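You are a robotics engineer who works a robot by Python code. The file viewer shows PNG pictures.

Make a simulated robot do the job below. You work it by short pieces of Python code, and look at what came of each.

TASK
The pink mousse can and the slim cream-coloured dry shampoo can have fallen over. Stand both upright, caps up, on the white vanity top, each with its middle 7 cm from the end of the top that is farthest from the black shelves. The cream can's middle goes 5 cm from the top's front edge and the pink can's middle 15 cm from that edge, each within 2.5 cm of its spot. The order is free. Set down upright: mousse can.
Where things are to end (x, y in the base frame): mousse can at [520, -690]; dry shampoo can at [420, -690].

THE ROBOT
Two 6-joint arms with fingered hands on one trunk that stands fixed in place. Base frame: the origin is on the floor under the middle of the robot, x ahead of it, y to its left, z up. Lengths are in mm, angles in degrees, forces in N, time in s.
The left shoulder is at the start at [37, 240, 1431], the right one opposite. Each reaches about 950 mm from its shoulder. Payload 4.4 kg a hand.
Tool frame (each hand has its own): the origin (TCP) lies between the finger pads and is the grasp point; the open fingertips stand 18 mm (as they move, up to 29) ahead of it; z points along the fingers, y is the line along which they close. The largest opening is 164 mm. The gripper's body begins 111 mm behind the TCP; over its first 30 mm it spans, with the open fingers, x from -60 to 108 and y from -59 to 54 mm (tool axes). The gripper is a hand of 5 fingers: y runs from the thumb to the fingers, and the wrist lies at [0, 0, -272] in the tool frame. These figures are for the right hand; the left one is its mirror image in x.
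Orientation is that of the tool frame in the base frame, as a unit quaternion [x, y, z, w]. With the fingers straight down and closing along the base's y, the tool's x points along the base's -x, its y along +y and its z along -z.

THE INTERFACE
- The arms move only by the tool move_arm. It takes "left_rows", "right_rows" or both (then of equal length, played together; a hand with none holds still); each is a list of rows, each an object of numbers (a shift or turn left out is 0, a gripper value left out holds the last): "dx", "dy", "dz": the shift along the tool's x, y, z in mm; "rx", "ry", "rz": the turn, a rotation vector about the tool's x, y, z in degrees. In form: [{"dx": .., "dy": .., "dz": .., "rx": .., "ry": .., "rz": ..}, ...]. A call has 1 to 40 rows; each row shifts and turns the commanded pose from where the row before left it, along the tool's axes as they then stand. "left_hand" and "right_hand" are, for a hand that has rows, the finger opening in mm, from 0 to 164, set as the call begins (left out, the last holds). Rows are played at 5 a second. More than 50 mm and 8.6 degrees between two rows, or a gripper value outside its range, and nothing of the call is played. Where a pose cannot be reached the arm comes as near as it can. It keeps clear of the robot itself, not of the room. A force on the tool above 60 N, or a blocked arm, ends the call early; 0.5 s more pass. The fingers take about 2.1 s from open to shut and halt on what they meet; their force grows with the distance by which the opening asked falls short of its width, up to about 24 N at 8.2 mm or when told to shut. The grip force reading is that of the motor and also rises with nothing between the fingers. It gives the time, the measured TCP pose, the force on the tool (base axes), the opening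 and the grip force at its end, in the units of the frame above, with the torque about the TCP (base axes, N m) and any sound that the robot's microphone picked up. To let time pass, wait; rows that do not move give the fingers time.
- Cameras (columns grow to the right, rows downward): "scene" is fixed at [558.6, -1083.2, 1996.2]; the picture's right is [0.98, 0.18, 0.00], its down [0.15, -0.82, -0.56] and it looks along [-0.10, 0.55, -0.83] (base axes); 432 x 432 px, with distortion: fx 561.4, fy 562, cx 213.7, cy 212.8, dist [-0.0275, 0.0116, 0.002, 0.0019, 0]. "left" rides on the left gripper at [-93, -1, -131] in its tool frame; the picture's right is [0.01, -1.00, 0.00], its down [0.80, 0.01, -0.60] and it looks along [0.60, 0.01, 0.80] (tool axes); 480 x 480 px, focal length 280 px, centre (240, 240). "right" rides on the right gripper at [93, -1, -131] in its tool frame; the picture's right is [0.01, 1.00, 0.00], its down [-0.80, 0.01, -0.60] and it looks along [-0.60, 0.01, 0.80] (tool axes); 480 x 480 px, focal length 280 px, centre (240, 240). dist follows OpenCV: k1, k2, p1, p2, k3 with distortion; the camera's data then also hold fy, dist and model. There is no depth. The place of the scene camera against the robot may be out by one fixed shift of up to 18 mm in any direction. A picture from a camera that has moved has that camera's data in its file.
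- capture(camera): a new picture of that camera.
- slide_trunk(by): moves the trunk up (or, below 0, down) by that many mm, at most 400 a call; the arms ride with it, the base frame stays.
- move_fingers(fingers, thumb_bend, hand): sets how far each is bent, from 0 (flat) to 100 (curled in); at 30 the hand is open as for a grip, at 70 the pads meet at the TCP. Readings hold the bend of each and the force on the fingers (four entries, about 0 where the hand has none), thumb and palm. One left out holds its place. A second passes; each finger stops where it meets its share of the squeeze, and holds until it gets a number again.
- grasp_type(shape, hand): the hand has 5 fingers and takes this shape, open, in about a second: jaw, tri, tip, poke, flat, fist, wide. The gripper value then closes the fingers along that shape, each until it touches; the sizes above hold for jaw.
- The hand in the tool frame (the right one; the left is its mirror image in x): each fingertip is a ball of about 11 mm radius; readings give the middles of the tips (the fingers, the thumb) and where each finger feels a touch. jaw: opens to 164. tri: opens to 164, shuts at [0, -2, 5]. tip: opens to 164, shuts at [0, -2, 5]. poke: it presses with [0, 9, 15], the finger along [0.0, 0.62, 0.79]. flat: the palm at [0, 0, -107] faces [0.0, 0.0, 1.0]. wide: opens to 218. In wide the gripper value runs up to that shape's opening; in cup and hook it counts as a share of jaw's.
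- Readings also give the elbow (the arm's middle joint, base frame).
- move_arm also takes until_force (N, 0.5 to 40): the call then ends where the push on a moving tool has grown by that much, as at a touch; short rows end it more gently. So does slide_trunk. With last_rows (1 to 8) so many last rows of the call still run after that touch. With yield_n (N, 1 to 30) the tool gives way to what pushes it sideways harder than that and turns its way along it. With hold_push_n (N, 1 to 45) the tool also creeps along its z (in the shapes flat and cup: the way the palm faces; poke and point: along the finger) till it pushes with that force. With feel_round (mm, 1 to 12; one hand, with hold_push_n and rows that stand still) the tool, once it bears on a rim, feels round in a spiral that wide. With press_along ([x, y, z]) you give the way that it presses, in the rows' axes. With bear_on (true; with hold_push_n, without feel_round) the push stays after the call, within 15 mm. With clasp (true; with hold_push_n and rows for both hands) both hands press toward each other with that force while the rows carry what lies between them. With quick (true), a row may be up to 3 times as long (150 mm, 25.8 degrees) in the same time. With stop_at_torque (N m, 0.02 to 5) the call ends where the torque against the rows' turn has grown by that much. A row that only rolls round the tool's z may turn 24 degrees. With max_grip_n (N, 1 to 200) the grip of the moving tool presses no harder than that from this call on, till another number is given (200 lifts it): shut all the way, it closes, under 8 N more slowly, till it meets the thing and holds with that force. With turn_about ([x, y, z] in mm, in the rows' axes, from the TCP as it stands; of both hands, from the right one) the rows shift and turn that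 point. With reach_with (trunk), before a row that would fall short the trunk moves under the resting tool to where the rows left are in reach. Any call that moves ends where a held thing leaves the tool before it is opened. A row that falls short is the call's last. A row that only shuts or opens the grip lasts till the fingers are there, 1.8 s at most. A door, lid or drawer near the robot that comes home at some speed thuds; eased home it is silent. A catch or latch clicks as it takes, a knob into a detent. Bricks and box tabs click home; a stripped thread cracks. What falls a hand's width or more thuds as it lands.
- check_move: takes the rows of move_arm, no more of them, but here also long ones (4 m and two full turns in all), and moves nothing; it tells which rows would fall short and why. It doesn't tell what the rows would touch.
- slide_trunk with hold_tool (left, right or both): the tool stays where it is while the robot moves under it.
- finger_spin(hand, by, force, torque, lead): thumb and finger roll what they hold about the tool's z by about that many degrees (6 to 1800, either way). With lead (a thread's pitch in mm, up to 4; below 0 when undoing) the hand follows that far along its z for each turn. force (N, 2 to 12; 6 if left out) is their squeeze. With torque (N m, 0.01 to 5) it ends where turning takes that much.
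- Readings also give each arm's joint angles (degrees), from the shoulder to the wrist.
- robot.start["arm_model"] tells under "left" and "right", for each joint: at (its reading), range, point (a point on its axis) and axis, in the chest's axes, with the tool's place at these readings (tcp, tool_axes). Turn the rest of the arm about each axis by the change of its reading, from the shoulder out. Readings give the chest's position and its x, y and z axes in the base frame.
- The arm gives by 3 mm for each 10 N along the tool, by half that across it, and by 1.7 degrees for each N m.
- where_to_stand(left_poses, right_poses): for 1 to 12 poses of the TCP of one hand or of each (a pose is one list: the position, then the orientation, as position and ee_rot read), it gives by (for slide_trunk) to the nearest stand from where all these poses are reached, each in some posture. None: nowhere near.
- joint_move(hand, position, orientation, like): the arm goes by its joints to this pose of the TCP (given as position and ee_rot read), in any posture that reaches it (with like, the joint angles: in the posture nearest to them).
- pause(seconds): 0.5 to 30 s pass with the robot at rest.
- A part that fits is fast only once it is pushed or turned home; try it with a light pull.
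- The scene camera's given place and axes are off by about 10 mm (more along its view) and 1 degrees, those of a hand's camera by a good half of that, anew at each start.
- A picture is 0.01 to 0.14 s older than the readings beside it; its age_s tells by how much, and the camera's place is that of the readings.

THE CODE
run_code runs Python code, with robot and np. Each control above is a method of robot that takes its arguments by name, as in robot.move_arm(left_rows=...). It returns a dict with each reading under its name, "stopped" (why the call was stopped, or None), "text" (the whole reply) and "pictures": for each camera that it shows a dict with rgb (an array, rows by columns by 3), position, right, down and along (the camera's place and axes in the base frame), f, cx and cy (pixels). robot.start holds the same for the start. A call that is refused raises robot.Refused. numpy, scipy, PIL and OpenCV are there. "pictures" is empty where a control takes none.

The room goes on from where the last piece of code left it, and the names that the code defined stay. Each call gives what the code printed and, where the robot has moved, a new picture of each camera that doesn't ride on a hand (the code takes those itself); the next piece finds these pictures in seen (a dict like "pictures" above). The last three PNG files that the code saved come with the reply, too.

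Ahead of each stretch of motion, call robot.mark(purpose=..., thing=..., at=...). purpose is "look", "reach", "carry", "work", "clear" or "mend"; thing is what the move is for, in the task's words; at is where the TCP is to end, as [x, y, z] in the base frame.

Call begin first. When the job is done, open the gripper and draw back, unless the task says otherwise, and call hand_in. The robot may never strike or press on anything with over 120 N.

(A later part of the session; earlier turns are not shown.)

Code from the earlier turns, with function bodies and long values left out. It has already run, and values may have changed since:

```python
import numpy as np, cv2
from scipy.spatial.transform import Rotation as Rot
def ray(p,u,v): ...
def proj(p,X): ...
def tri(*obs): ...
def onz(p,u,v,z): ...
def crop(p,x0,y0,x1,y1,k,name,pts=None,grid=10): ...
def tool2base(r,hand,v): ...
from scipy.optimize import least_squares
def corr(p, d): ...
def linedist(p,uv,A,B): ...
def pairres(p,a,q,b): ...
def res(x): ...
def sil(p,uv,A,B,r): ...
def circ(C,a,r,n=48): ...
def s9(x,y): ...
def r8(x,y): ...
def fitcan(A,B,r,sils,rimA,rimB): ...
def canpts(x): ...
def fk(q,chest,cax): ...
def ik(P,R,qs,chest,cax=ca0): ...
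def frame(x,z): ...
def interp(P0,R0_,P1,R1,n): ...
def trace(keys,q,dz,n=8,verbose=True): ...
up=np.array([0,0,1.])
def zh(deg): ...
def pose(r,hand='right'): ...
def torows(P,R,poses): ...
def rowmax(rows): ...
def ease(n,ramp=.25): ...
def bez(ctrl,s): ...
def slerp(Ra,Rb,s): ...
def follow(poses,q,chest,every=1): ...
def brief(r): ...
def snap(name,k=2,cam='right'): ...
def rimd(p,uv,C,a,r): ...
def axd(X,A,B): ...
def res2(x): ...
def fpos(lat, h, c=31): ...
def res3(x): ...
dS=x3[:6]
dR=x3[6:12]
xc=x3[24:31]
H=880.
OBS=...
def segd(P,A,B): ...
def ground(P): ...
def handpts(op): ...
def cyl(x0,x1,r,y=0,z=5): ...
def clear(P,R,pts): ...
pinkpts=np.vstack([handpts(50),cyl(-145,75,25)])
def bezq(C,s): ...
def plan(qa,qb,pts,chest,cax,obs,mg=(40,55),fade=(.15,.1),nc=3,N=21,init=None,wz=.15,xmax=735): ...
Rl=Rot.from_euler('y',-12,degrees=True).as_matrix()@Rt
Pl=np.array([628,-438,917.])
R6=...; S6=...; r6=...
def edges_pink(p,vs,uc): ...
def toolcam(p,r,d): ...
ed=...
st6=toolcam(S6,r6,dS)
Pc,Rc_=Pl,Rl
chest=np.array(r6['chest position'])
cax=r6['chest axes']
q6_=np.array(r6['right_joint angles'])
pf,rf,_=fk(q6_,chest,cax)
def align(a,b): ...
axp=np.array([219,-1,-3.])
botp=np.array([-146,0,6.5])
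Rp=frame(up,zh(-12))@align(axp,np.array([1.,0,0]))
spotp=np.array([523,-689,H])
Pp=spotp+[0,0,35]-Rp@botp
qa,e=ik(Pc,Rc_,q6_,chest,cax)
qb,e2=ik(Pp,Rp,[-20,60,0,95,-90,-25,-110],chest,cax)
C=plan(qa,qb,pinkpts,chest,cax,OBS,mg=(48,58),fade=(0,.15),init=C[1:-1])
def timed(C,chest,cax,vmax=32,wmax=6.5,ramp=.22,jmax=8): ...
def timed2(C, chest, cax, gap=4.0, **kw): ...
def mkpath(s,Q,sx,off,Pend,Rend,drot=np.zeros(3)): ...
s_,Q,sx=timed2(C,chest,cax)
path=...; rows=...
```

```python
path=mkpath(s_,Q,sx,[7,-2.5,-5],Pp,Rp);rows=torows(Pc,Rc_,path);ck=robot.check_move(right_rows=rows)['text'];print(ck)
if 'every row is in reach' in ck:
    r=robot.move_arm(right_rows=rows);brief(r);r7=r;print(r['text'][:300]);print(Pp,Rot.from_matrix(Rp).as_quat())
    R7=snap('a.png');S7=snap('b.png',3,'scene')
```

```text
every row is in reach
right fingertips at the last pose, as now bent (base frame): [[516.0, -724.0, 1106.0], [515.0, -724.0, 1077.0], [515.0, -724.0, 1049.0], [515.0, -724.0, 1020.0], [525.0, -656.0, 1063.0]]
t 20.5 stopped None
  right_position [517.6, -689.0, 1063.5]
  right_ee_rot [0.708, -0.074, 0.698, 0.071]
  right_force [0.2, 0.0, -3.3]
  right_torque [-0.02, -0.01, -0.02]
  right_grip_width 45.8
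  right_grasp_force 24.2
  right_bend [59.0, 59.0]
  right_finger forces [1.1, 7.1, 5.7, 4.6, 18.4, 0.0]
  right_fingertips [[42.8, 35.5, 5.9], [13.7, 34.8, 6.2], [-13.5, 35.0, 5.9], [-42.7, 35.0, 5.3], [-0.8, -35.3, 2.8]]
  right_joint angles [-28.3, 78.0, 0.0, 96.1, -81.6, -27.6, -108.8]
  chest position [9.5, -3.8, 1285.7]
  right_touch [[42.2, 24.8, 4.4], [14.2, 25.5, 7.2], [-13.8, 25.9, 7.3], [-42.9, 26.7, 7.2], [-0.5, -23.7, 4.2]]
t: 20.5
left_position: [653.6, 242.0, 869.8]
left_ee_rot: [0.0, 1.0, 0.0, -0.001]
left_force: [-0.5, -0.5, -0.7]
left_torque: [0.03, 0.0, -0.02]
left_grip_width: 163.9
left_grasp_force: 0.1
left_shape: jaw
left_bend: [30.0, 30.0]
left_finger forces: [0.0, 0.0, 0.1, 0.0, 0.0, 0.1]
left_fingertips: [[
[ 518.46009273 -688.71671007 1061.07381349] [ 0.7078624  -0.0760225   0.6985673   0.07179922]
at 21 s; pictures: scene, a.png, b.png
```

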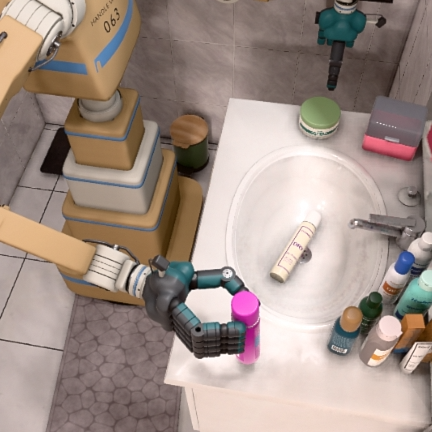

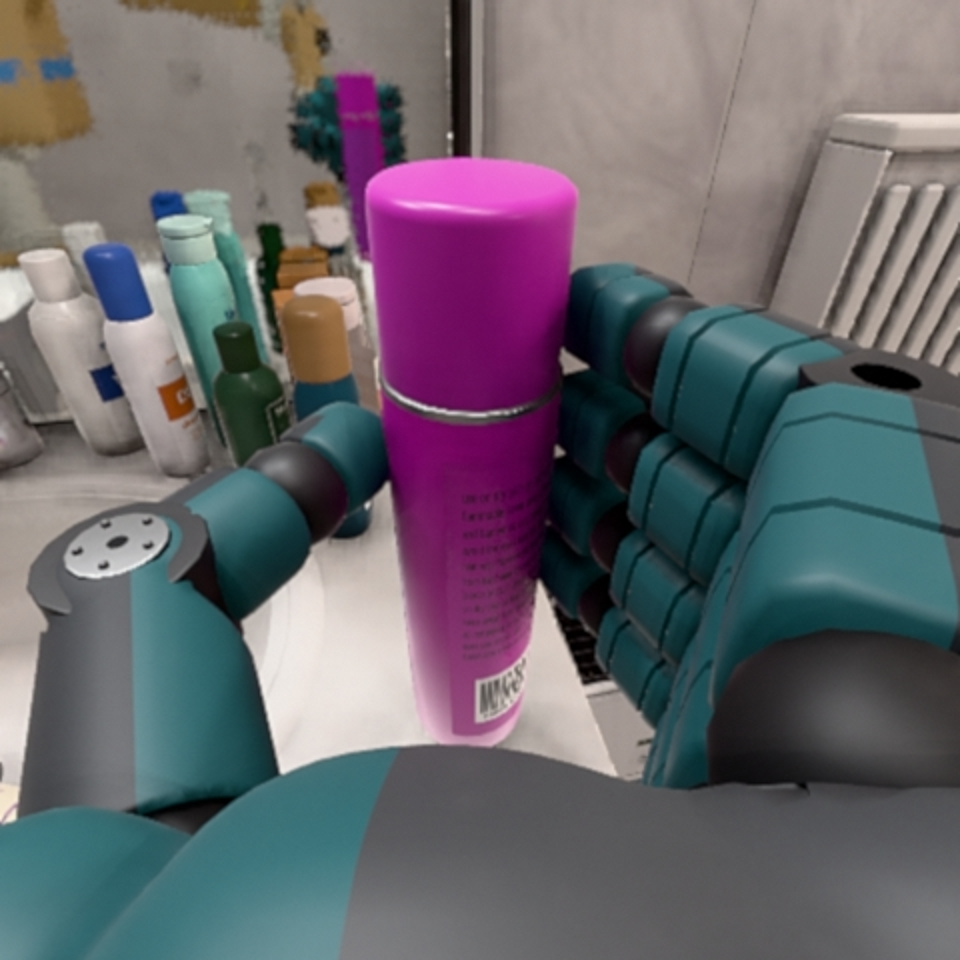

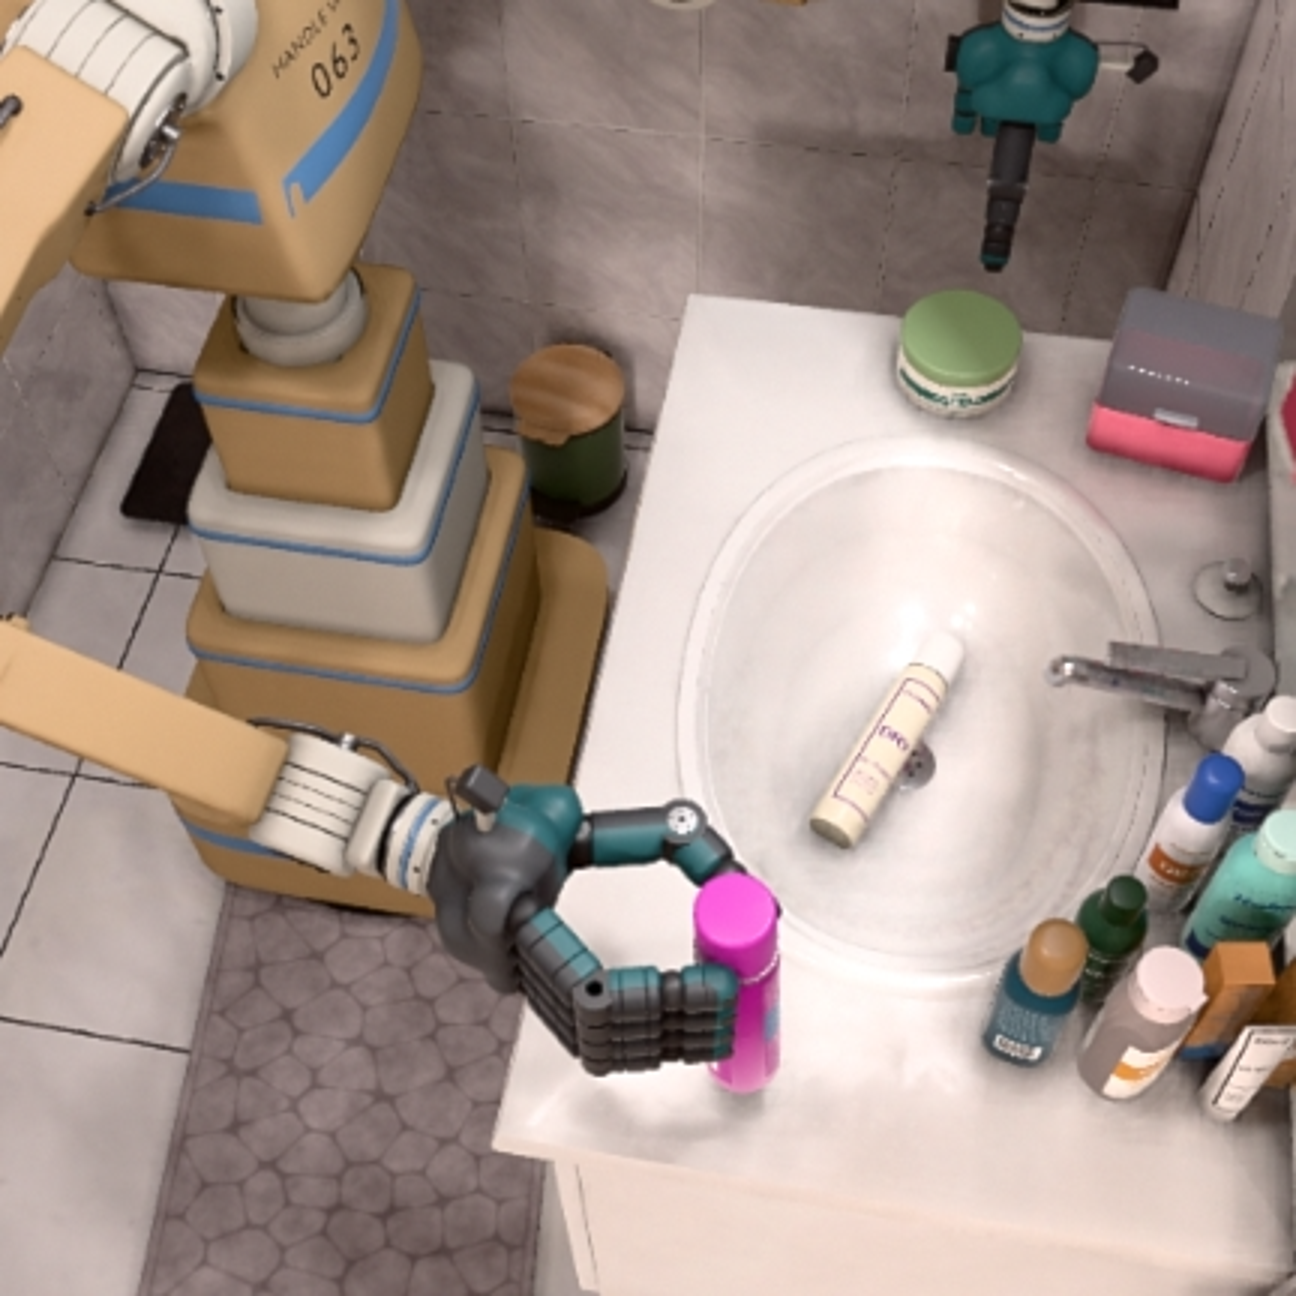

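```python
P7,Rr7=pose(r7);A=P7+Rr7@np.array([73,-1,3.5]);B=P7+Rr7@botp;print(A,B)
S7c=corr(S7,dS)
crop(S7c,215,280,285,395,9,'a.png',proj(S7c,np.vstack([canpts(np.r_[A,B,24.5]),circ(np.array([520,-690,H]),up,24.5,16)])))
R7c=corr(R7,dR)
print('end edge from hand cam',onz(R7c,620/2,778/2,H),onz(R7c,552/2,615/2,H))
print('corner scene',onz(S7c,165,378.3,H),onz(S7c,260,394.5,H))
crop(S7c,255,195,345,295,10,'b.png',proj(S7c,canpts(xc)))
```

```text
[ 522.22573012 -689.14940465 1136.44402168] [ 521.97127685 -689.49793741  917.42161694]
end edge from hand cam [ 491.4 -755.1  880. ] [ 592.  -753.9  880. ]
corner scene [ 376.3 -756.4  880. ] [ 567.7 -755.7  880. ]
at 21 s; pictures: a.png, b.png
```

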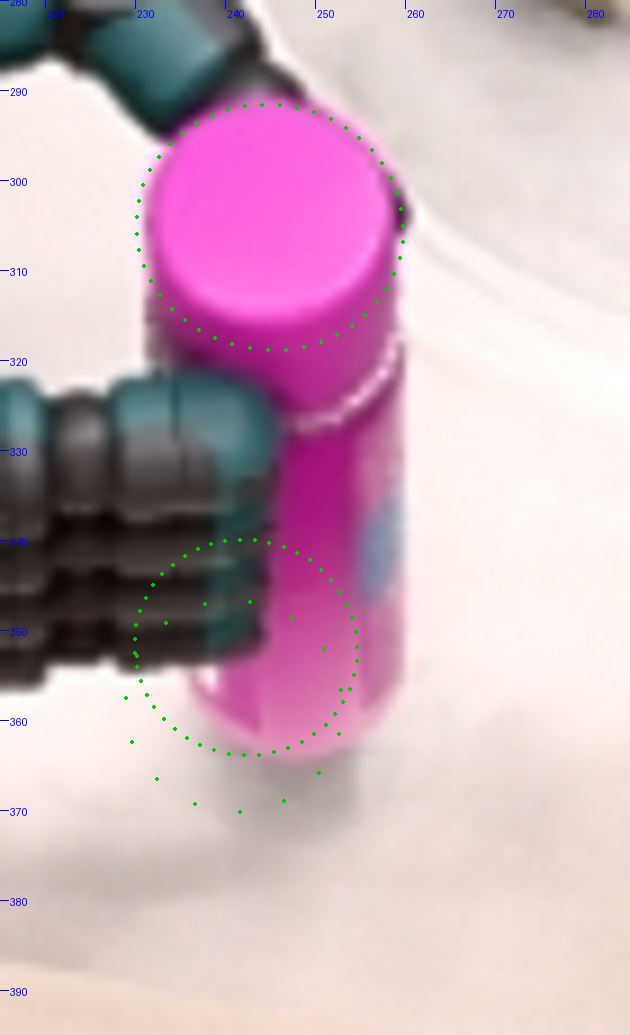

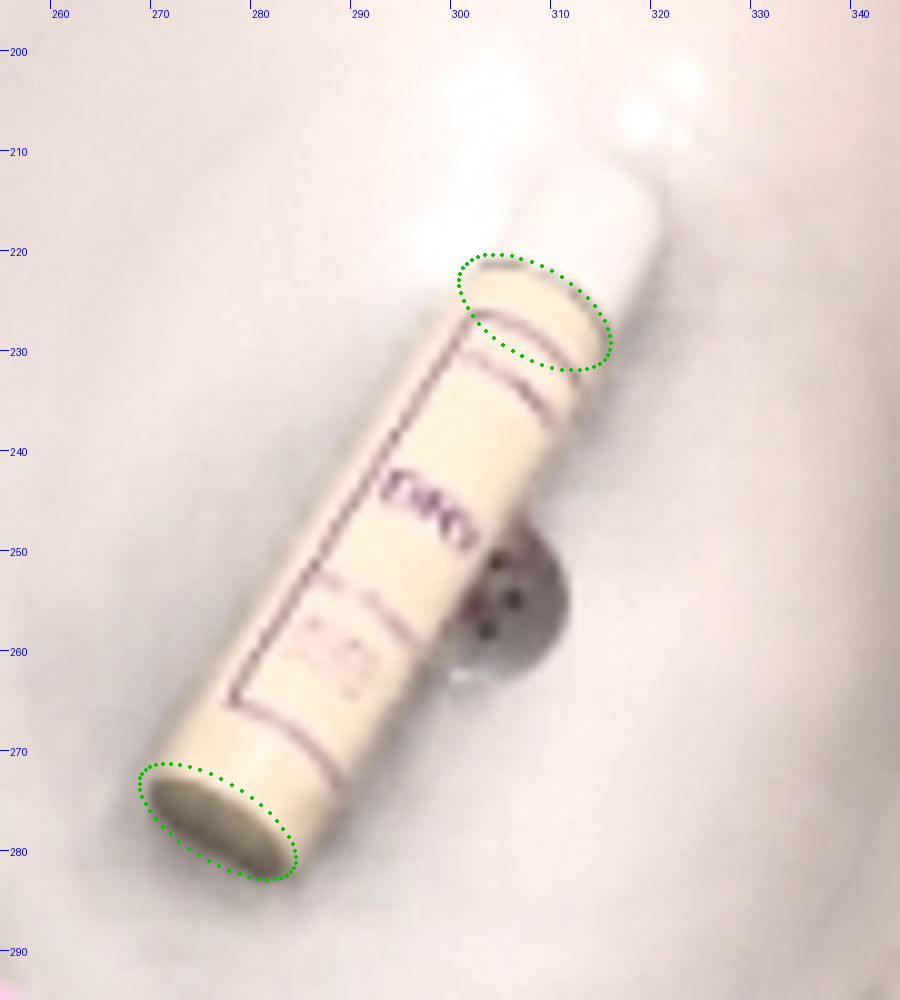

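```python
Pc,Rc_=Pp,Rp
botp=np.array([-146,0,17.5]);axp=np.array([73,-1,3.])-botp
Rp2=frame(up,zh(-12))@align(axp,np.array([1.,0,0]))
P1=spotp+[0,0,13]-Rp2@botp-[0,0,2]
path=[(Pc+(P1-Pc)*s,slerp(Rc_,Rp2,s)) for s in ease(4,.4)]
r=robot.move_arm(right_rows=torows(Pc,Rc_,path));print(r['right_position'],r['right_force'],r['stopped'])
Pc,Rc_=path[-1]
path=[(Pc-up*k,Rc_) for k in np.arange(2.5,28,2.5)]
r=robot.move_arm(right_rows=torows(Pc,Rc_,path),until_force=3.5);brief(r);r8_=r
P8,Rr8=pose(r);A=P8+Rr8@(botp+axp);B=P8+Rr8@botp;print(A,B)
R8=snap('b.png');S8=snap('c.png',3,'scene');S8c=corr(S8,dS)
crop(S8c,215,280,285,395,9,'a.png',proj(S8c,np.vstack([canpts(np.r_[A,B,24.5])])))
```

```text
[513.4, -686.3, 1040.1] [0.4, 0.2, -2.3] None
t 23.2 stopped stopped in row 6 (right hand): the force on the tool changed by as much as was asked; the commanded pose now lies on the row's line, as far along as the tool got
  right_position [514.9, -686.3, 1030.7]
  right_ee_rot [0.725, -0.078, 0.68, 0.069]
  right_force [-0.7, -0.4, 1.2]
  right_torque [0.0, 0.03, 0.0]
  right_grip_width 45.7
  right_grasp_force 24.2
  right_bend [59.0, 59.0]
  right_finger forces [1.2, 7.1, 5.5, 4.4, 18.7, 0.0]
  right_fingertips [[42.8, 35.5, 5.9], [13.7, 34.8, 6.2], [-13.5, 35.0, 5.9], [-42.7, 35.0, 5.3], [-0.8, -35.3, 2.8]]
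  right_joint angles [-26.5, 73.8, 0.0, 94.4, -84.7, -22.8, -109.2]
  chest position [10.4, -3.7, 1286.0]
  right_touch [[42.5, 23.9, 5.0], [14.3, 25.7, 7.4], [-14.5, 26.0, 7.5], [-42.9, 25.5, 7.4], [-0.7, -24.0, 4.1]]
[ 522.56014997 -687.34837466 1103.35826184] [ 522.93802096 -687.09621472  883.87695596]
at 23 s; pictures: scene, b.png, c.png, a.png
```

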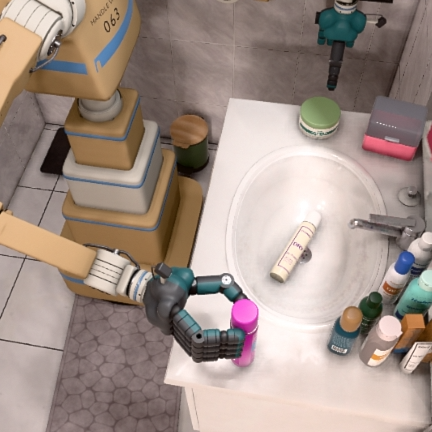

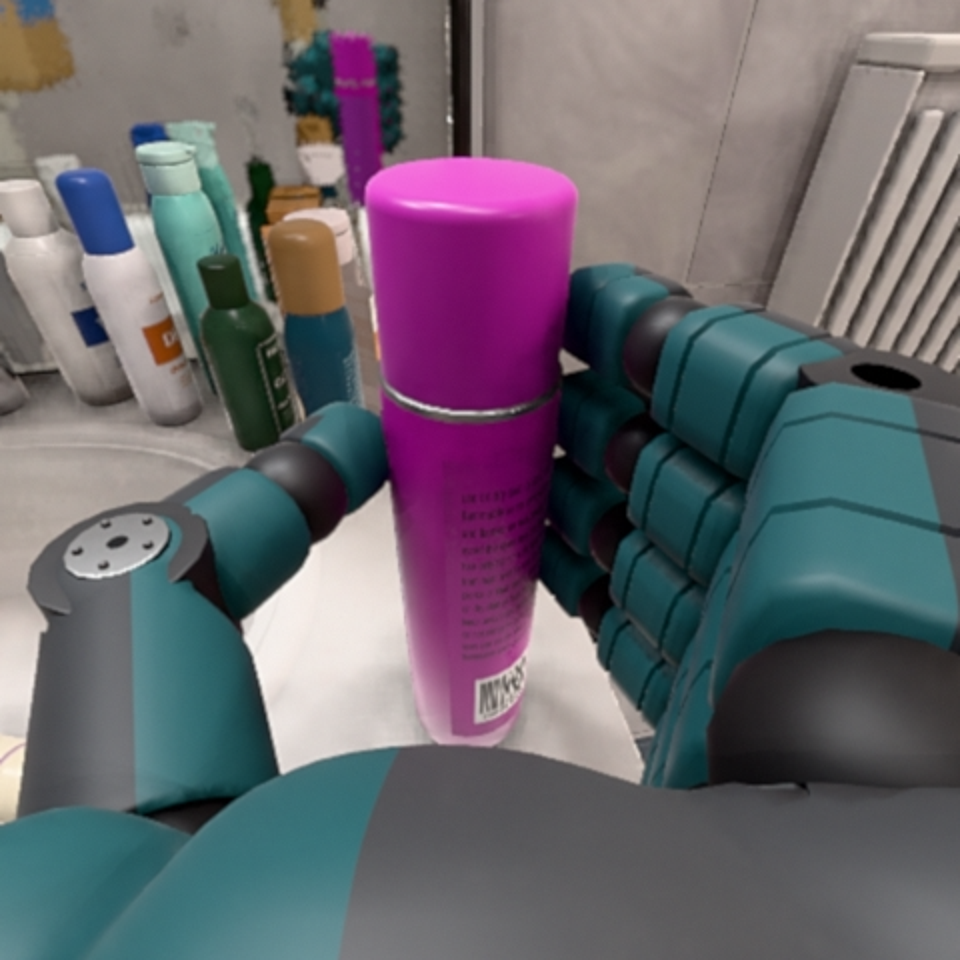

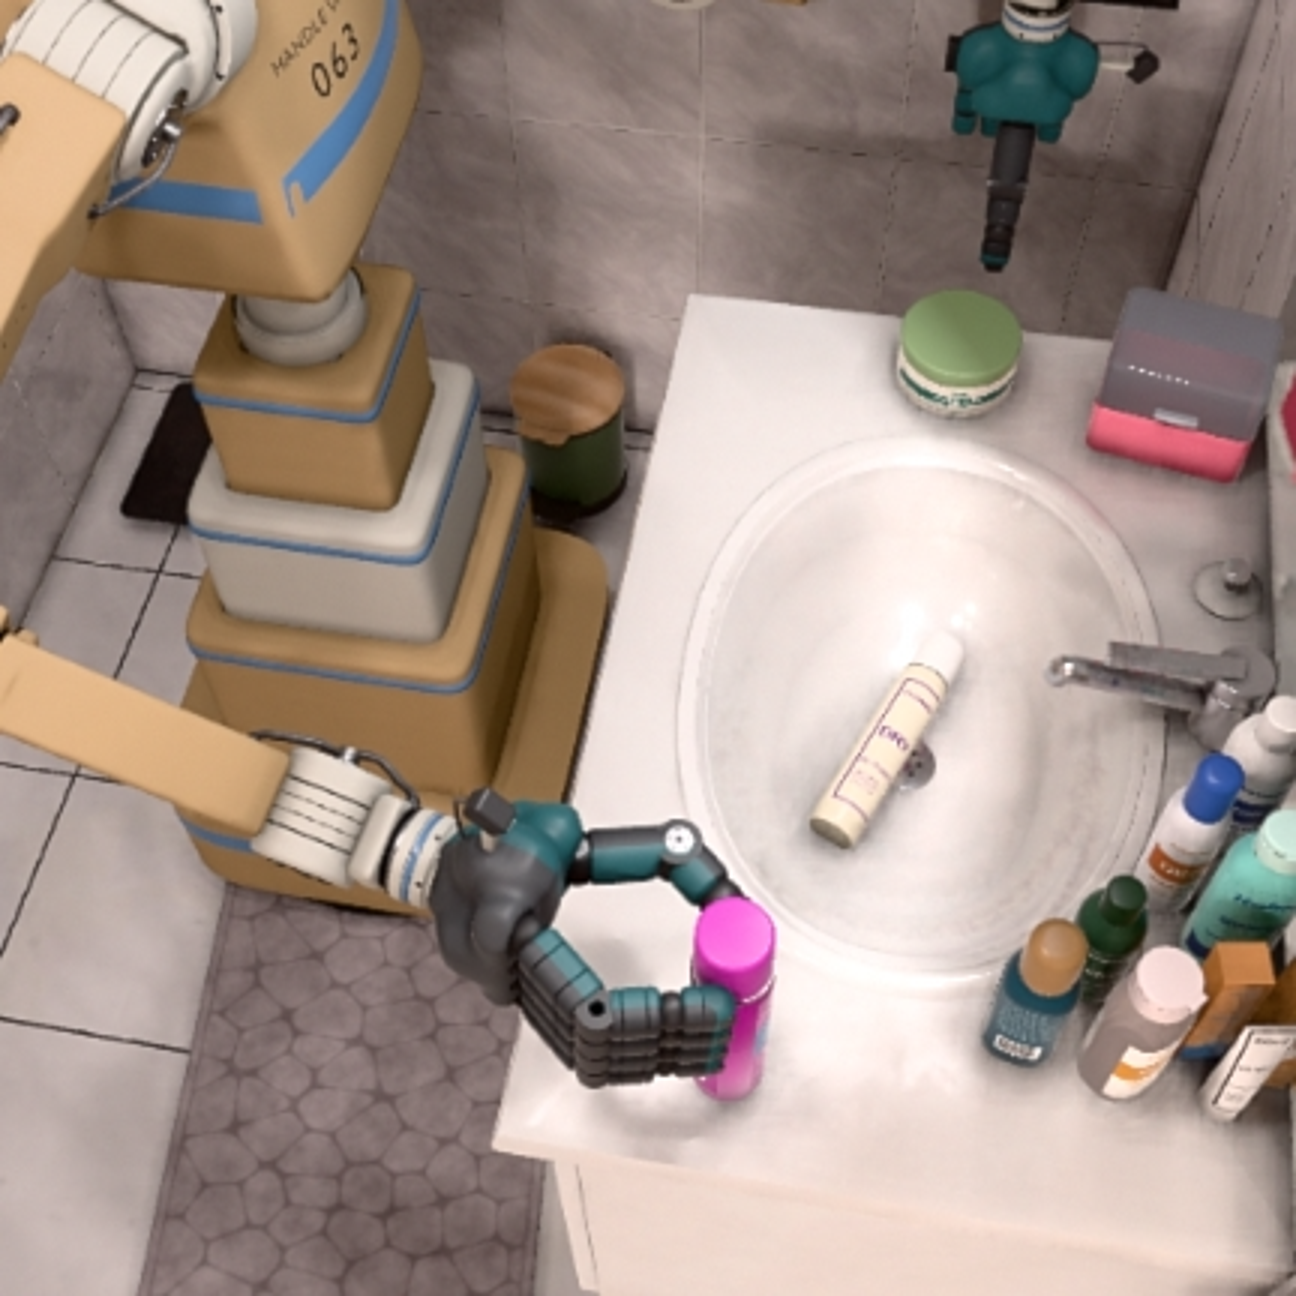

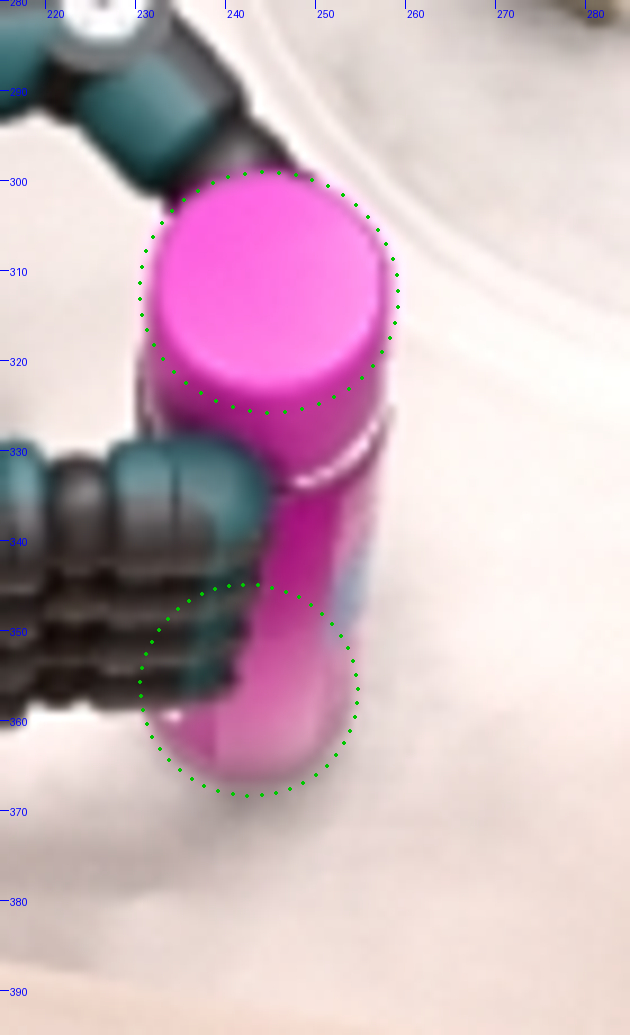

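```python
H=883.
robot.mark(purpose='clear',thing='pink mousse can',at=[455,-672,1050])
Pc,Rc_=P8,Rp2
Pb=Pc-62*zh(-12)+[0,0,18]
path=[(Pc,Rc_)]*3+[(bez([Pc,Pc-35*zh(-12),Pb],s),Rc_) for s in ease(5,.4)]
follow(path[3:],np.array(r8_['right_joint angles']),np.array(r8_['chest position']))
r=robot.move_arm(right_rows=torows(Pc,Rc_,path),right_hand=72);brief(r);r9=r;print(Pb)
R9=snap('b.png');S9=snap('c.png',3,'scene');S9c=corr(S9,dS)
crop(S9c,215,280,285,395,9,'a.png',proj(S9c,np.vstack([canpts(np.r_[A,B,24.5])])))
```

```text
0 [ 507. -685. 1031.] [ -26.   73.    0.   94.  -86.  -22. -109.] 0.0
1 [ 491. -681. 1033.] [ -31.   75.    0.   96.  -84.  -25. -109.] 0.0
2 [ 474. -678. 1038.] [ -36.   79.    0.   99.  -82.  -30. -108.] 0.0
3 [ 460. -675. 1045.] [ -41.   83.    0.  101.  -79.  -35. -106.] 0.0
4 [ 454. -673. 1049.] [ -43.   86.    0.  102.  -78.  -38. -105.] 0.0
t 26.4 stopped None
  right_position [453.3, -676.7, 1049.9]
  right_ee_rot [0.725, -0.078, 0.681, 0.069]
  right_force [0.1, 0.3, 0.6]
  right_torque [-0.01, 0.0, 0.01]
  right_grip_width 71.6
  right_grasp_force 0.0
  right_bend [53.0, 53.0]
  right_finger forces [0.0, 0.0, 0.1, 0.0, 0.0, 0.0]
  right_fingertips [[43.2, 46.4, 7.5], [14.0, 46.9, 6.6], [-13.8, 46.8, 7.2], [-43.3, 47.2, 7.4], [1.1, -50.6, 2.5]]
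  right_joint angles [-46.2, 89.3, 0.0, 103.3, -76.8, -42.5, -103.8]
  chest position [10.3, -3.9, 1286.0]
[ 454.25484875 -673.40947517 1048.7       ]
at 26 s; pictures: scene, b.png, c.png, a.png
```

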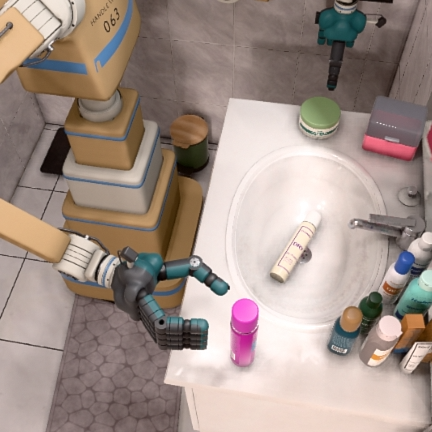

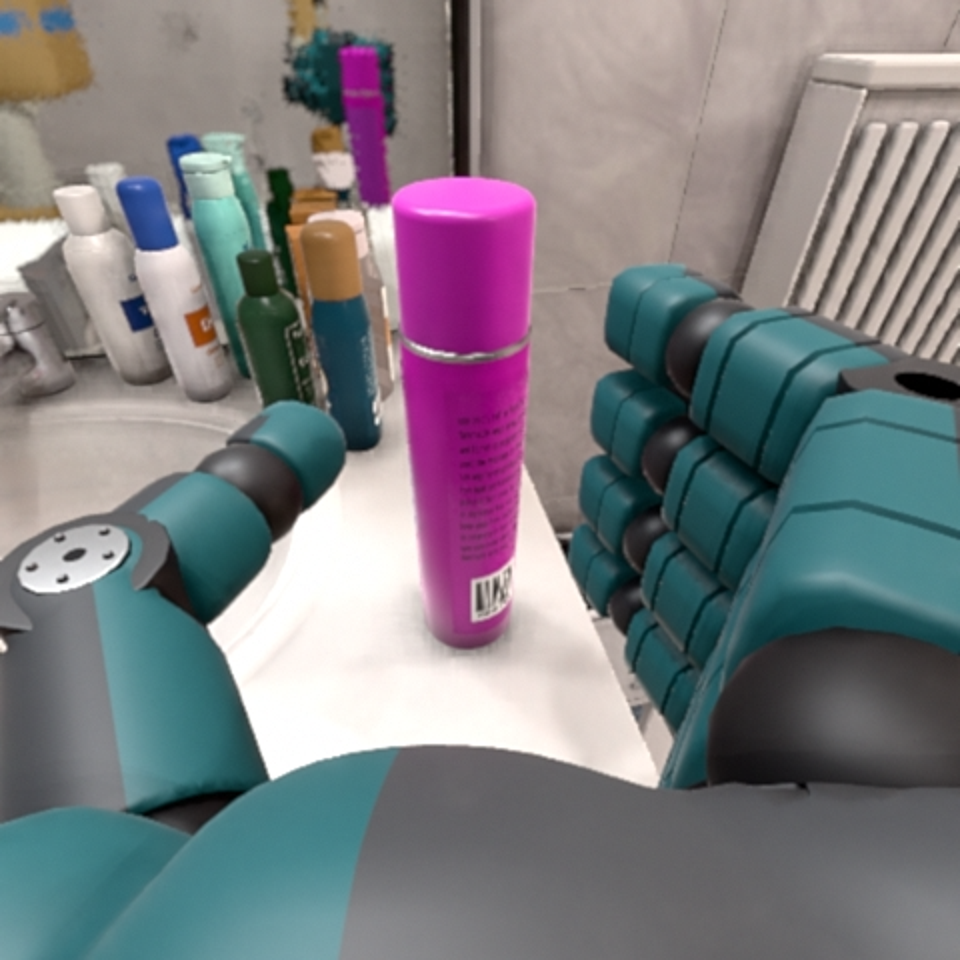

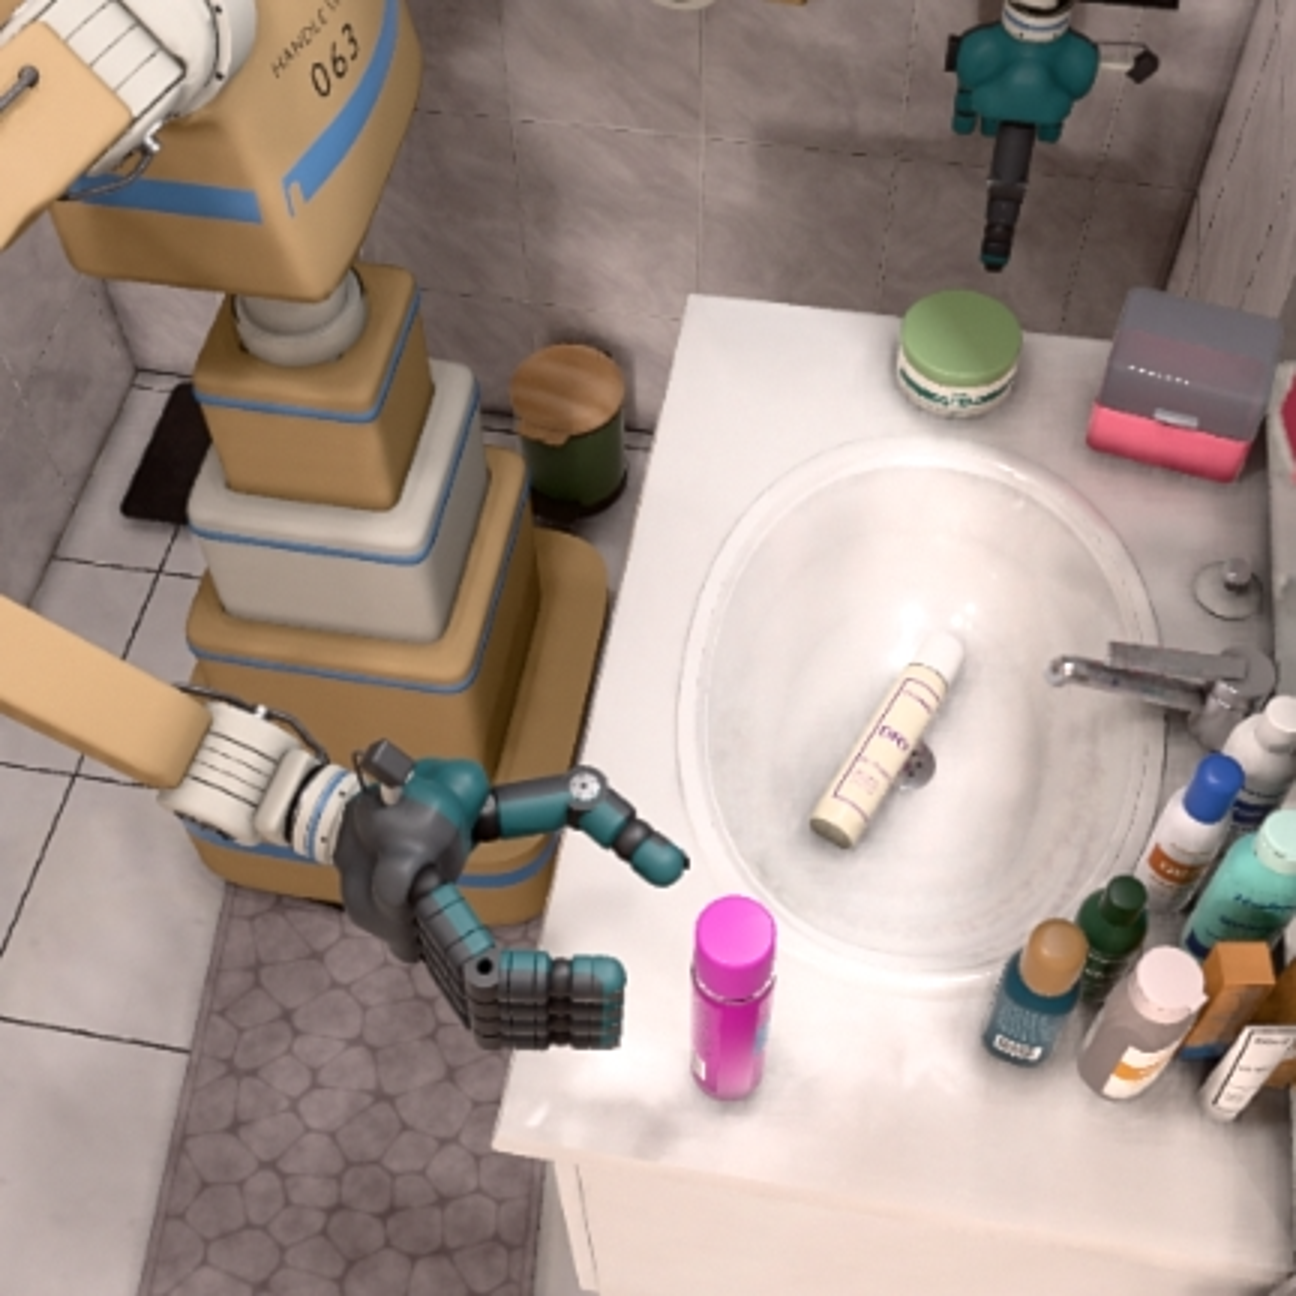

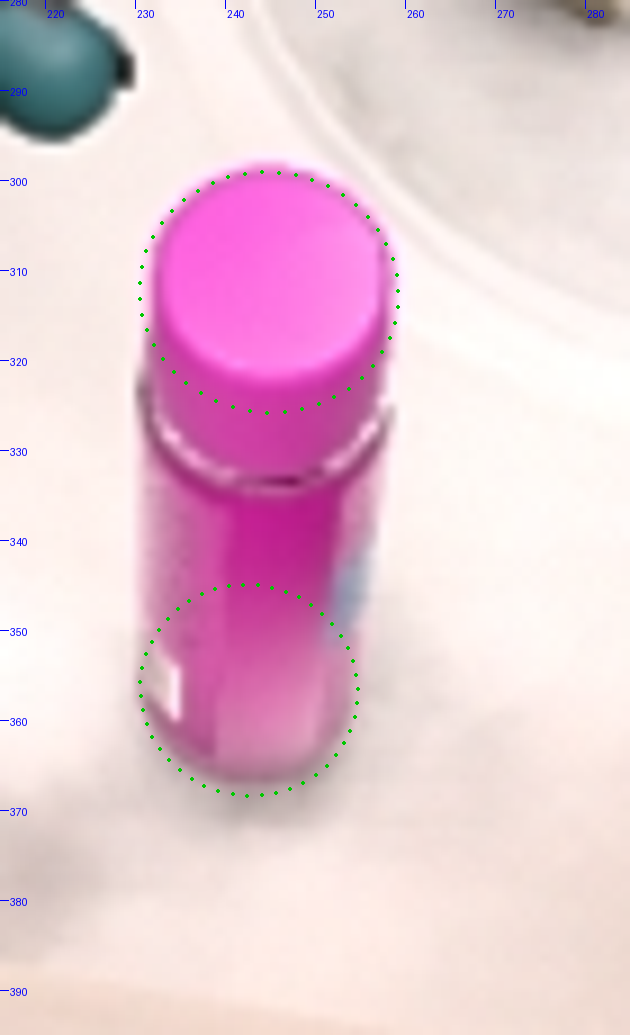

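```python
OBS['pink']=([523,-686,880],[523,-686,1085],27)
ac=(xc[3:6]-xc[:3]);ac[2]=0;ac/=np.linalg.norm(ac);nc_=np.cross(ac,up);print(ac,nc_)
Gc=xc[:3]+105*ac+nc_*1.0;Gc[2]=786
lean=np.radians(7);zc=-up*np.cos(lean)+nc_*np.sin(lean);Rcg=frame(ac,zc);Pcg=Gc-4*zc
Pch=Pcg-35*nc_+95*up
chest=np.array(r9['chest position']);cax=r9['chest axes'];q9=np.array(r9['right_joint angles'])
Pc,Rc_=Pb,Rp2
pf,rf,_=fk(q9,chest,cax);print('cmd-fk',(Pc-pf).round(1),np.degrees(Rot.from_matrix(rf.T@Rc_).as_rotvec()).round(2))
off=np.array([7,-2.5,-5.])
qa,e=ik(Pc-off,Rc_,q9,chest,cax);print(qa.round(),e)
qg,e=ik(Pcg-off,Rcg,[42,25,0,55,-155,85,-160],chest,cax);print(Pcg,qg.round(),e)
qh,e=ik(Pch-off,Rcg,qg,chest,cax);print(Pch,qh.round(),e)
hp=handpts(72)
for s in np.linspace(0,1,8):
    P=bez([Pch,Pcg+[0,0,55]-6*nc_,Pcg],s);print(P.round(),clear(P,Rcg,hp))
C2=plan(qa,qh,hp+Rcg.T@off*0,chest,cax,OBS,mg=(45,50),fade=(.2,.1))
s_,Q,sx=timed2(C2,chest,cax)
for q in Q:
    P,R,pts=fk(q,chest,cax);print('  ',(P+off).round(),q.round(),clear(P+off,R,hp),'elb',pts[3].round())
```

```text
[0.37062416 0.92878293 0.        ] [ 0.92878293 -0.37062416  0.        ]
cmd-fk [ 6.6 -0.9 -5.9] [-0.05 -0.48 -0.02]
[ -47.   90.    0.  104.  -76.  -43. -104.] 6.176468795475089e-13
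[ 610.63256039 -349.00165727  789.97018461] [  33.   20.    0.   70. -163.   96. -156.] 4.1491677006096335e-13
[ 578.12515782 -336.02981167  884.97018461] [  32.   23.    0.   89. -159.  113. -150.] 9.99931984644662e-13
[ 578. -336.  885.] ground 33 spout 45 xmax 688
[ 585. -339.  873.] ground 49 spout 34 xmax 695
[ 592. -341.  861.] ground 50 spout 27 xmax 701
[ 597. -344.  848.] ground 47 spout 25 xmax 707
[ 602. -346.  834.] ground 40 spout 29 xmax 711
[ 606. -347.  820.] ground 32 spout 38 xmax 715
[ 609. -348.  805.] ground 20 spout 50 xmax 718
[ 611. -349.  790.] ground 6 spout 61 xmax 720
   [ 454. -669. 1047.] [ -46.   89.    0.  104.  -78.  -42. -104.] ground 107 pink 41 xmax 479 elb [ -50. -591. 1301.]
   [ 455. -658. 1043.] [ -46.   88.    0.  104.  -82.  -41. -103.] ground 104 pink 32 xmax 478 elb [ -56. -590. 1293.]
   [ 457. -639. 1036.] [ -44.   86.    0.  104.  -88.  -38. -101.] ground 97 pink 22 xmax 477 elb [ -62. -589. 1281.]
   [ 461. -614. 1025.] [-42.  83.   0. 104. -96. -34. -99.] ground 87 pink 21 xmax 484 elb [ -67. -587. 1266.]
   [ 470. -587. 1013.] [ -40.   81.    0.  104. -102.  -28.  -97.] ground 76 pink 30 xmax 498 elb [ -68. -585. 1251.]
   [ 482. -560. 1002.] [ -36.   79.    0.  106. -107.  -21.  -96.] ground 65 pink 44 xmax 516 elb [ -65. -585. 1238.]
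   [ 496. -536.  992.] [ -32.   78.    0.  107. -110.  -12.  -96.] ground 57 pink 43 xmax 535 elb [ -57. -584. 1226.]
   [ 509. -515.  986.] [ -29.   77.    0.  108. -112.   -4.  -98.] ground 52 pink 48 xmax 553 elb [ -48. -584. 1215.]
   [ 521. -496.  980.] [ -24.   75.    0.  109. -112.    5. -100.] ground 43 pink 51 xmax 569 elb [ -37. -583. 1203.]
   [ 531. -478.  975.] [ -20.   73.    0.  110. -113.   14. -103.] ground 59 pink 60 xmax 583 elb [ -25. -581. 1189.]
   [ 539. -462.  970.] [ -16.   71.    0.  111. -114.   23. -107.] ground 67 pink 71 xmax 594 elb [ -11. -577. 1173.]
   [ 545. -448.  966.] [ -11.   69.    0.  111. -115.   32. -111.] ground 62 pink 85 xmax 604 elb [   4. -572. 1156.]
   [ 552. -436.  962.] [  -6.   65.    0.  111. -117.   41. -115.] ground 57 pink 100 xmax 613 elb [  22. -565. 1138.]
   [ 558. -425.  957.] [  -2.   62.    0.  111. -119.   50. -120.] ground 52 pink 116 xmax 622 elb [  42. -554. 1118.]
   [ 565. -415.  951.] [   3.   57.    0.  110. -122.   60. -125.] ground 47 spout 107 xmax 631 elb [  66. -540. 1098.]
   [ 572. -406.  945.] [   8.   53.    0.  109. -125.   69. -130.] ground 43 spout 90 xmax 640 elb [  92. -522. 1078.]
   [ 579. -397.  936.] [  13.   47.    0.  107. -130.   78. -135.] ground 52 spout 74 xmax 649 elb [ 121. -499. 1061.]
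   [ 585. -385.  927.] [  18.   42.    0.  104. -136.   87. -139.] ground 61 spout 60 xmax 662 elb [ 152. -470. 1046.]
   [ 589. -371.  915.] [  23.   36.    0.  100. -142.   96. -144.] ground 64 spout 53 xmax 675 elb [ 184. -437. 1035.]
   [ 588. -356.  903.] [  27.   30.    0.   96. -149.  104. -147.] ground 61 spout 59 xmax 684 elb [ 211. -405. 1029.]
   [ 584. -345.  893.] [  30.   26.    0.   92. -154.  109. -149.] ground 53 spout 48 xmax 687 elb [ 229. -380. 1028.]
   [ 580. -339.  887.] [  31.   24.    0.   90. -157.  111. -150.] ground 44 spout 45 xmax 688 elb [ 239. -365. 1028.]
   [ 578. -336.  885.] [  32.   23.    0.   89. -159.  113. -150.] ground 33 spout 45 xmax 688 elb [ 243. -359. 1028.]
at 26 s; pictures: none, as the robot has not moved
```

```python
def Rcream(lean,pitch):
    l=np.radians(lean);return frame(ac,-up*np.cos(l)+nc_*np.sin(l))@Rot.from_euler('y',pitch,degrees=True).as_matrix()
for le in (3,6,9):
    for pi in (0,2,4):
        R=Rcream(le,pi);print(le,pi,ik(Pcg-off,R,qg,chest,cax)[0].round(1),R[2,0].round(2),clear(Pcg,R,hp))
Rcg=Rcream(5,2);Pcg=Gc-4*Rcg[:,2];Rch=Rcream(11,6);Pch=Pcg-28*nc_+92*up
qh,e=ik(Pch-off,Rch,qg,chest,cax);print(Pch,qh.round(),e)
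OBSm={k:(np.array(a)-off,np.array(b)-off,rr) for k,(a,b,rr) in OBS.items()}
C2=plan(qa,qh,hp,chest,cax,OBSm,mg=(45,45),fade=(0,.1),init=C2[1:-1],N=25)
s_,Q,sx=timed2(C2,chest,cax)
path=[(fk(q,chest,cax)[0]+off,Rot.from_matrix(fk(q,chest,cax)[1]).as_matrix()) for q in Q]
for q,(P,R) in zip(Q,path):print('  ',P.round(),q.round(),clear(P,R,hp))
for o2 in ([0,0,0],[0,2.5,0],[0,-2.5,0],[0,5,0],[0,-5,0]):
    pth=[(P+np.interp(si,[0,sx*.8,sx*1.3,1],[0,1,1,0])*np.array(o2),R) for si,(P,R) in zip(s_,path)]
    rows=torows(Pc,Rc_,pth);print(o2,np.round(rowmax(rows),1),robot.check_move(right_rows=rows)['text'].split('\n')[0][:170])
```

```text
3 0 [  35.9   20.6    0.    64.7 -160.9   97.2 -156.7] -0.0 ground 10 spout 53 xmax 724
3 2 [  35.3   21.6    0.    65.3 -158.3   96.5 -156.8] 0.03 ground 9 spout 51 xmax 723
3 4 [  34.6   22.5    0.    65.7 -155.6   95.7 -157. ] 0.07 ground 9 spout 50 xmax 723
6 0 [  33.5   20.1    0.    69.  -162.4   96.2 -155.9] -0.0 ground 7 spout 59 xmax 721
6 2 [  32.9   21.1    0.    69.5 -159.7   95.3 -156.1] 0.03 ground 7 spout 58 xmax 720
6 4 [  32.2   22.1    0.    69.9 -157.    94.5 -156.3] 0.07 ground 6 spout 57 xmax 719
9 0 [  31.2   19.6    0.    72.8 -164.    94.8 -155.3] 0.0 ground 3 spout 61 xmax 718
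9 2 [  30.6   20.6    0.    73.3 -161.3   94.  -155.5] 0.03 ground 2 spout 59 xmax 717
9 4 [  30.    21.6    0.    73.7 -158.5   93.  -155.7] 0.07 ground 1 spout 57 xmax 716
[ 584.70406279 -338.80537853  881.98235137] [  28.   26.    0.   92. -152.  106. -149.] 5.221107162711681e-13
   [ 450. -668. 1047.] [ -47.   89.    0.  104.  -77.  -43. -105.] ground 108 pink 44 xmax 475
   [ 442. -654. 1043.] [ -48.   88.    0.  105.  -81.  -44. -106.] ground 105 pink 44 xmax 465
   [ 438. -630. 1036.] [ -48.   86.    0.  107.  -86.  -43. -108.] ground 101 pink 44 xmax 459
   [ 445. -602. 1026.] [ -46.   84.    0.  108.  -90.  -38. -110.] ground 93 pink 45 xmax 466
   [ 460. -576. 1014.] [ -43.   83.    0.  109.  -92.  -31. -113.] ground 83 pink 45 xmax 488
   [ 476. -553. 1002.] [ -39.   82.    0.  109.  -93.  -22. -115.] ground 72 pink 48 xmax 511
   [ 490. -535.  991.] [ -35.   81.    0.  109.  -94.  -13. -117.] ground 63 pink 53 xmax 530
   [ 502. -519.  982.] [ -31.   80.    0.  109.  -95.   -4. -119.] ground 55 pink 47 xmax 547
   [ 512. -504.  974.] [ -26.   78.    0.  109.  -96.    4. -120.] ground 43 pink 45 xmax 562
   [ 520. -490.  967.] [ -22.   77.    0.  108.  -96.   13. -122.] ground 37 pink 48 xmax 574
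   [ 527. -477.  961.] [ -17.   74.    0.  108.  -98.   22. -123.] ground 48 pink 56 xmax 585
   [ 532. -466.  955.] [ -13.   72.    0.  107.  -99.   31. -125.] ground 61 pink 66 xmax 593
   [ 537. -454.  949.] [  -8.   69.    0.  106. -101.   40. -126.] ground 59 pink 79 xmax 601
   [ 541. -443.  944.] [  -3.   66.    0.  105. -104.   49. -127.] ground 58 pink 92 xmax 609
   [ 546. -432.  938.] [   1.   62.    0.  104. -107.   58. -129.] ground 56 pink 108 xmax 616
   [ 551. -420.  932.] [   6.   58.    0.  103. -111.   67. -131.] ground 54 spout 106 xmax 623
   [ 557. -408.  926.] [  11.   53.    0.  102. -116.   76. -133.] ground 47 spout 92 xmax 636
   [ 564. -392.  918.] [  16.   47.    0.  100. -122.   85. -136.] ground 44 spout 76 xmax 650
   [ 573. -374.  908.] [  21.   40.    0.   98. -130.   93. -139.] ground 39 spout 64 xmax 665
   [ 579. -358.  899.] [  24.   34.    0.   95. -139.   99. -143.] ground 33 spout 60 xmax 676
   [ 582. -347.  890.] [  27.   30.    0.   94. -145.  103. -146.] ground 41 spout 50 xmax 682
   [ 584. -341.  884.] [  28.   27.    0.   93. -150.  105. -148.] ground 40 spout 46 xmax 685
   [ 585. -339.  882.] [  28.   26.    0.   92. -152.  106. -149.] ground 39 spout 46 xmax 686
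[0, 0, 0] [32.8  6.2] every row is in reach
[0, 2.5, 0] [33.2  6.2] every row is in reach
[0, -2.5, 0] [32.4  6.2] right hand would fall short: row 9, 10, 11, 12, 13, 14, 15, 16 (row 9: the arm can't take that pose from this posture; short by 16.0 mm and 4.0 degrees; another posture o
[0, 5, 0] [33.6  6.2] every row is in reach
[0, -5, 0] [32.   6.2] right hand would fall short: row 9, 10, 11, 12, 13, 14, 15, 16, 17, 18, 19 (row 9: the arm can't take that pose from this posture; short by 16.0 mm and 4.0 degrees; anoth
at 26 s; pictures: scene
```

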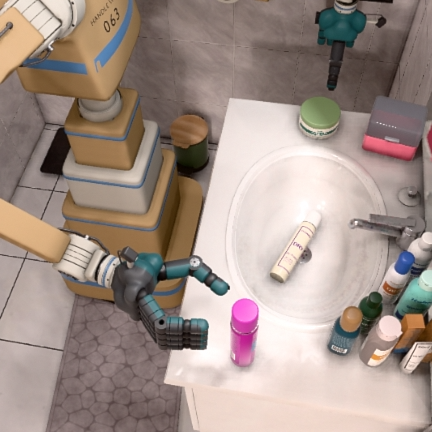

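```python
pth=[(P+np.interp(si,[0,sx*.8,sx*1.3,1],[0,1,1,0])*np.array([0,3.,0]),R) for si,(P,R) in zip(s_,path)];pth[-1]=(Pch,Rch)
rows=torows(Pc,Rc_,pth);ck=robot.check_move(right_rows=rows)['text'];print(ck)
if 'every row is in reach' in ck:
    robot.mark(purpose='reach',thing='cream dry shampoo can',at=[round(float(v)) for v in Pcg])
    r=robot.move_arm(right_rows=rows);brief(r);r10=r;print(Pch)
    R10=snap('b.png');S10=snap('c.png',3,'scene');R10c=corr(R10,dR)
    crop(R10c,170,60,330,340,4,'a.png',proj(R10c,canpts(xc)))
```

```text
every row is in reach
right fingertips at the last pose, as now bent (base frame): [[642.0, -317.0, 889.0], [632.0, -344.0, 886.0], [622.0, -370.0, 883.0], [612.0, -397.0, 880.0], [538.0, -322.0, 870.0]]
t 32.0 stopped None
  right_position [581.5, -340.9, 882.8]
  right_ee_rot [0.82, 0.562, 0.095, 0.048]
  right_force [0.5, 0.6, 0.3]
  right_torque [0.01, 0.01, -0.01]
  right_grip_width 71.7
  right_grasp_force 0.0
  right_bend [53.0, 53.0]
  right_finger forces [0.0, 0.1, 0.0, 0.1, 0.0, 0.0]
  right_fingertips [[43.2, 46.4, 7.5], [14.0, 46.9, 6.6], [-13.8, 46.8, 7.2], [-43.3, 47.2, 7.4], [1.1, -50.6, 2.5]]
  right_joint angles [27.4, 26.9, 0.0, 92.9, -151.2, 105.3, -148.8]
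  chest position [12.1, -0.9, 1287.6]
[ 584.70406279 -338.80537853  881.98235137]
at 32 s; pictures: scene, b.png, c.png, a.png
```

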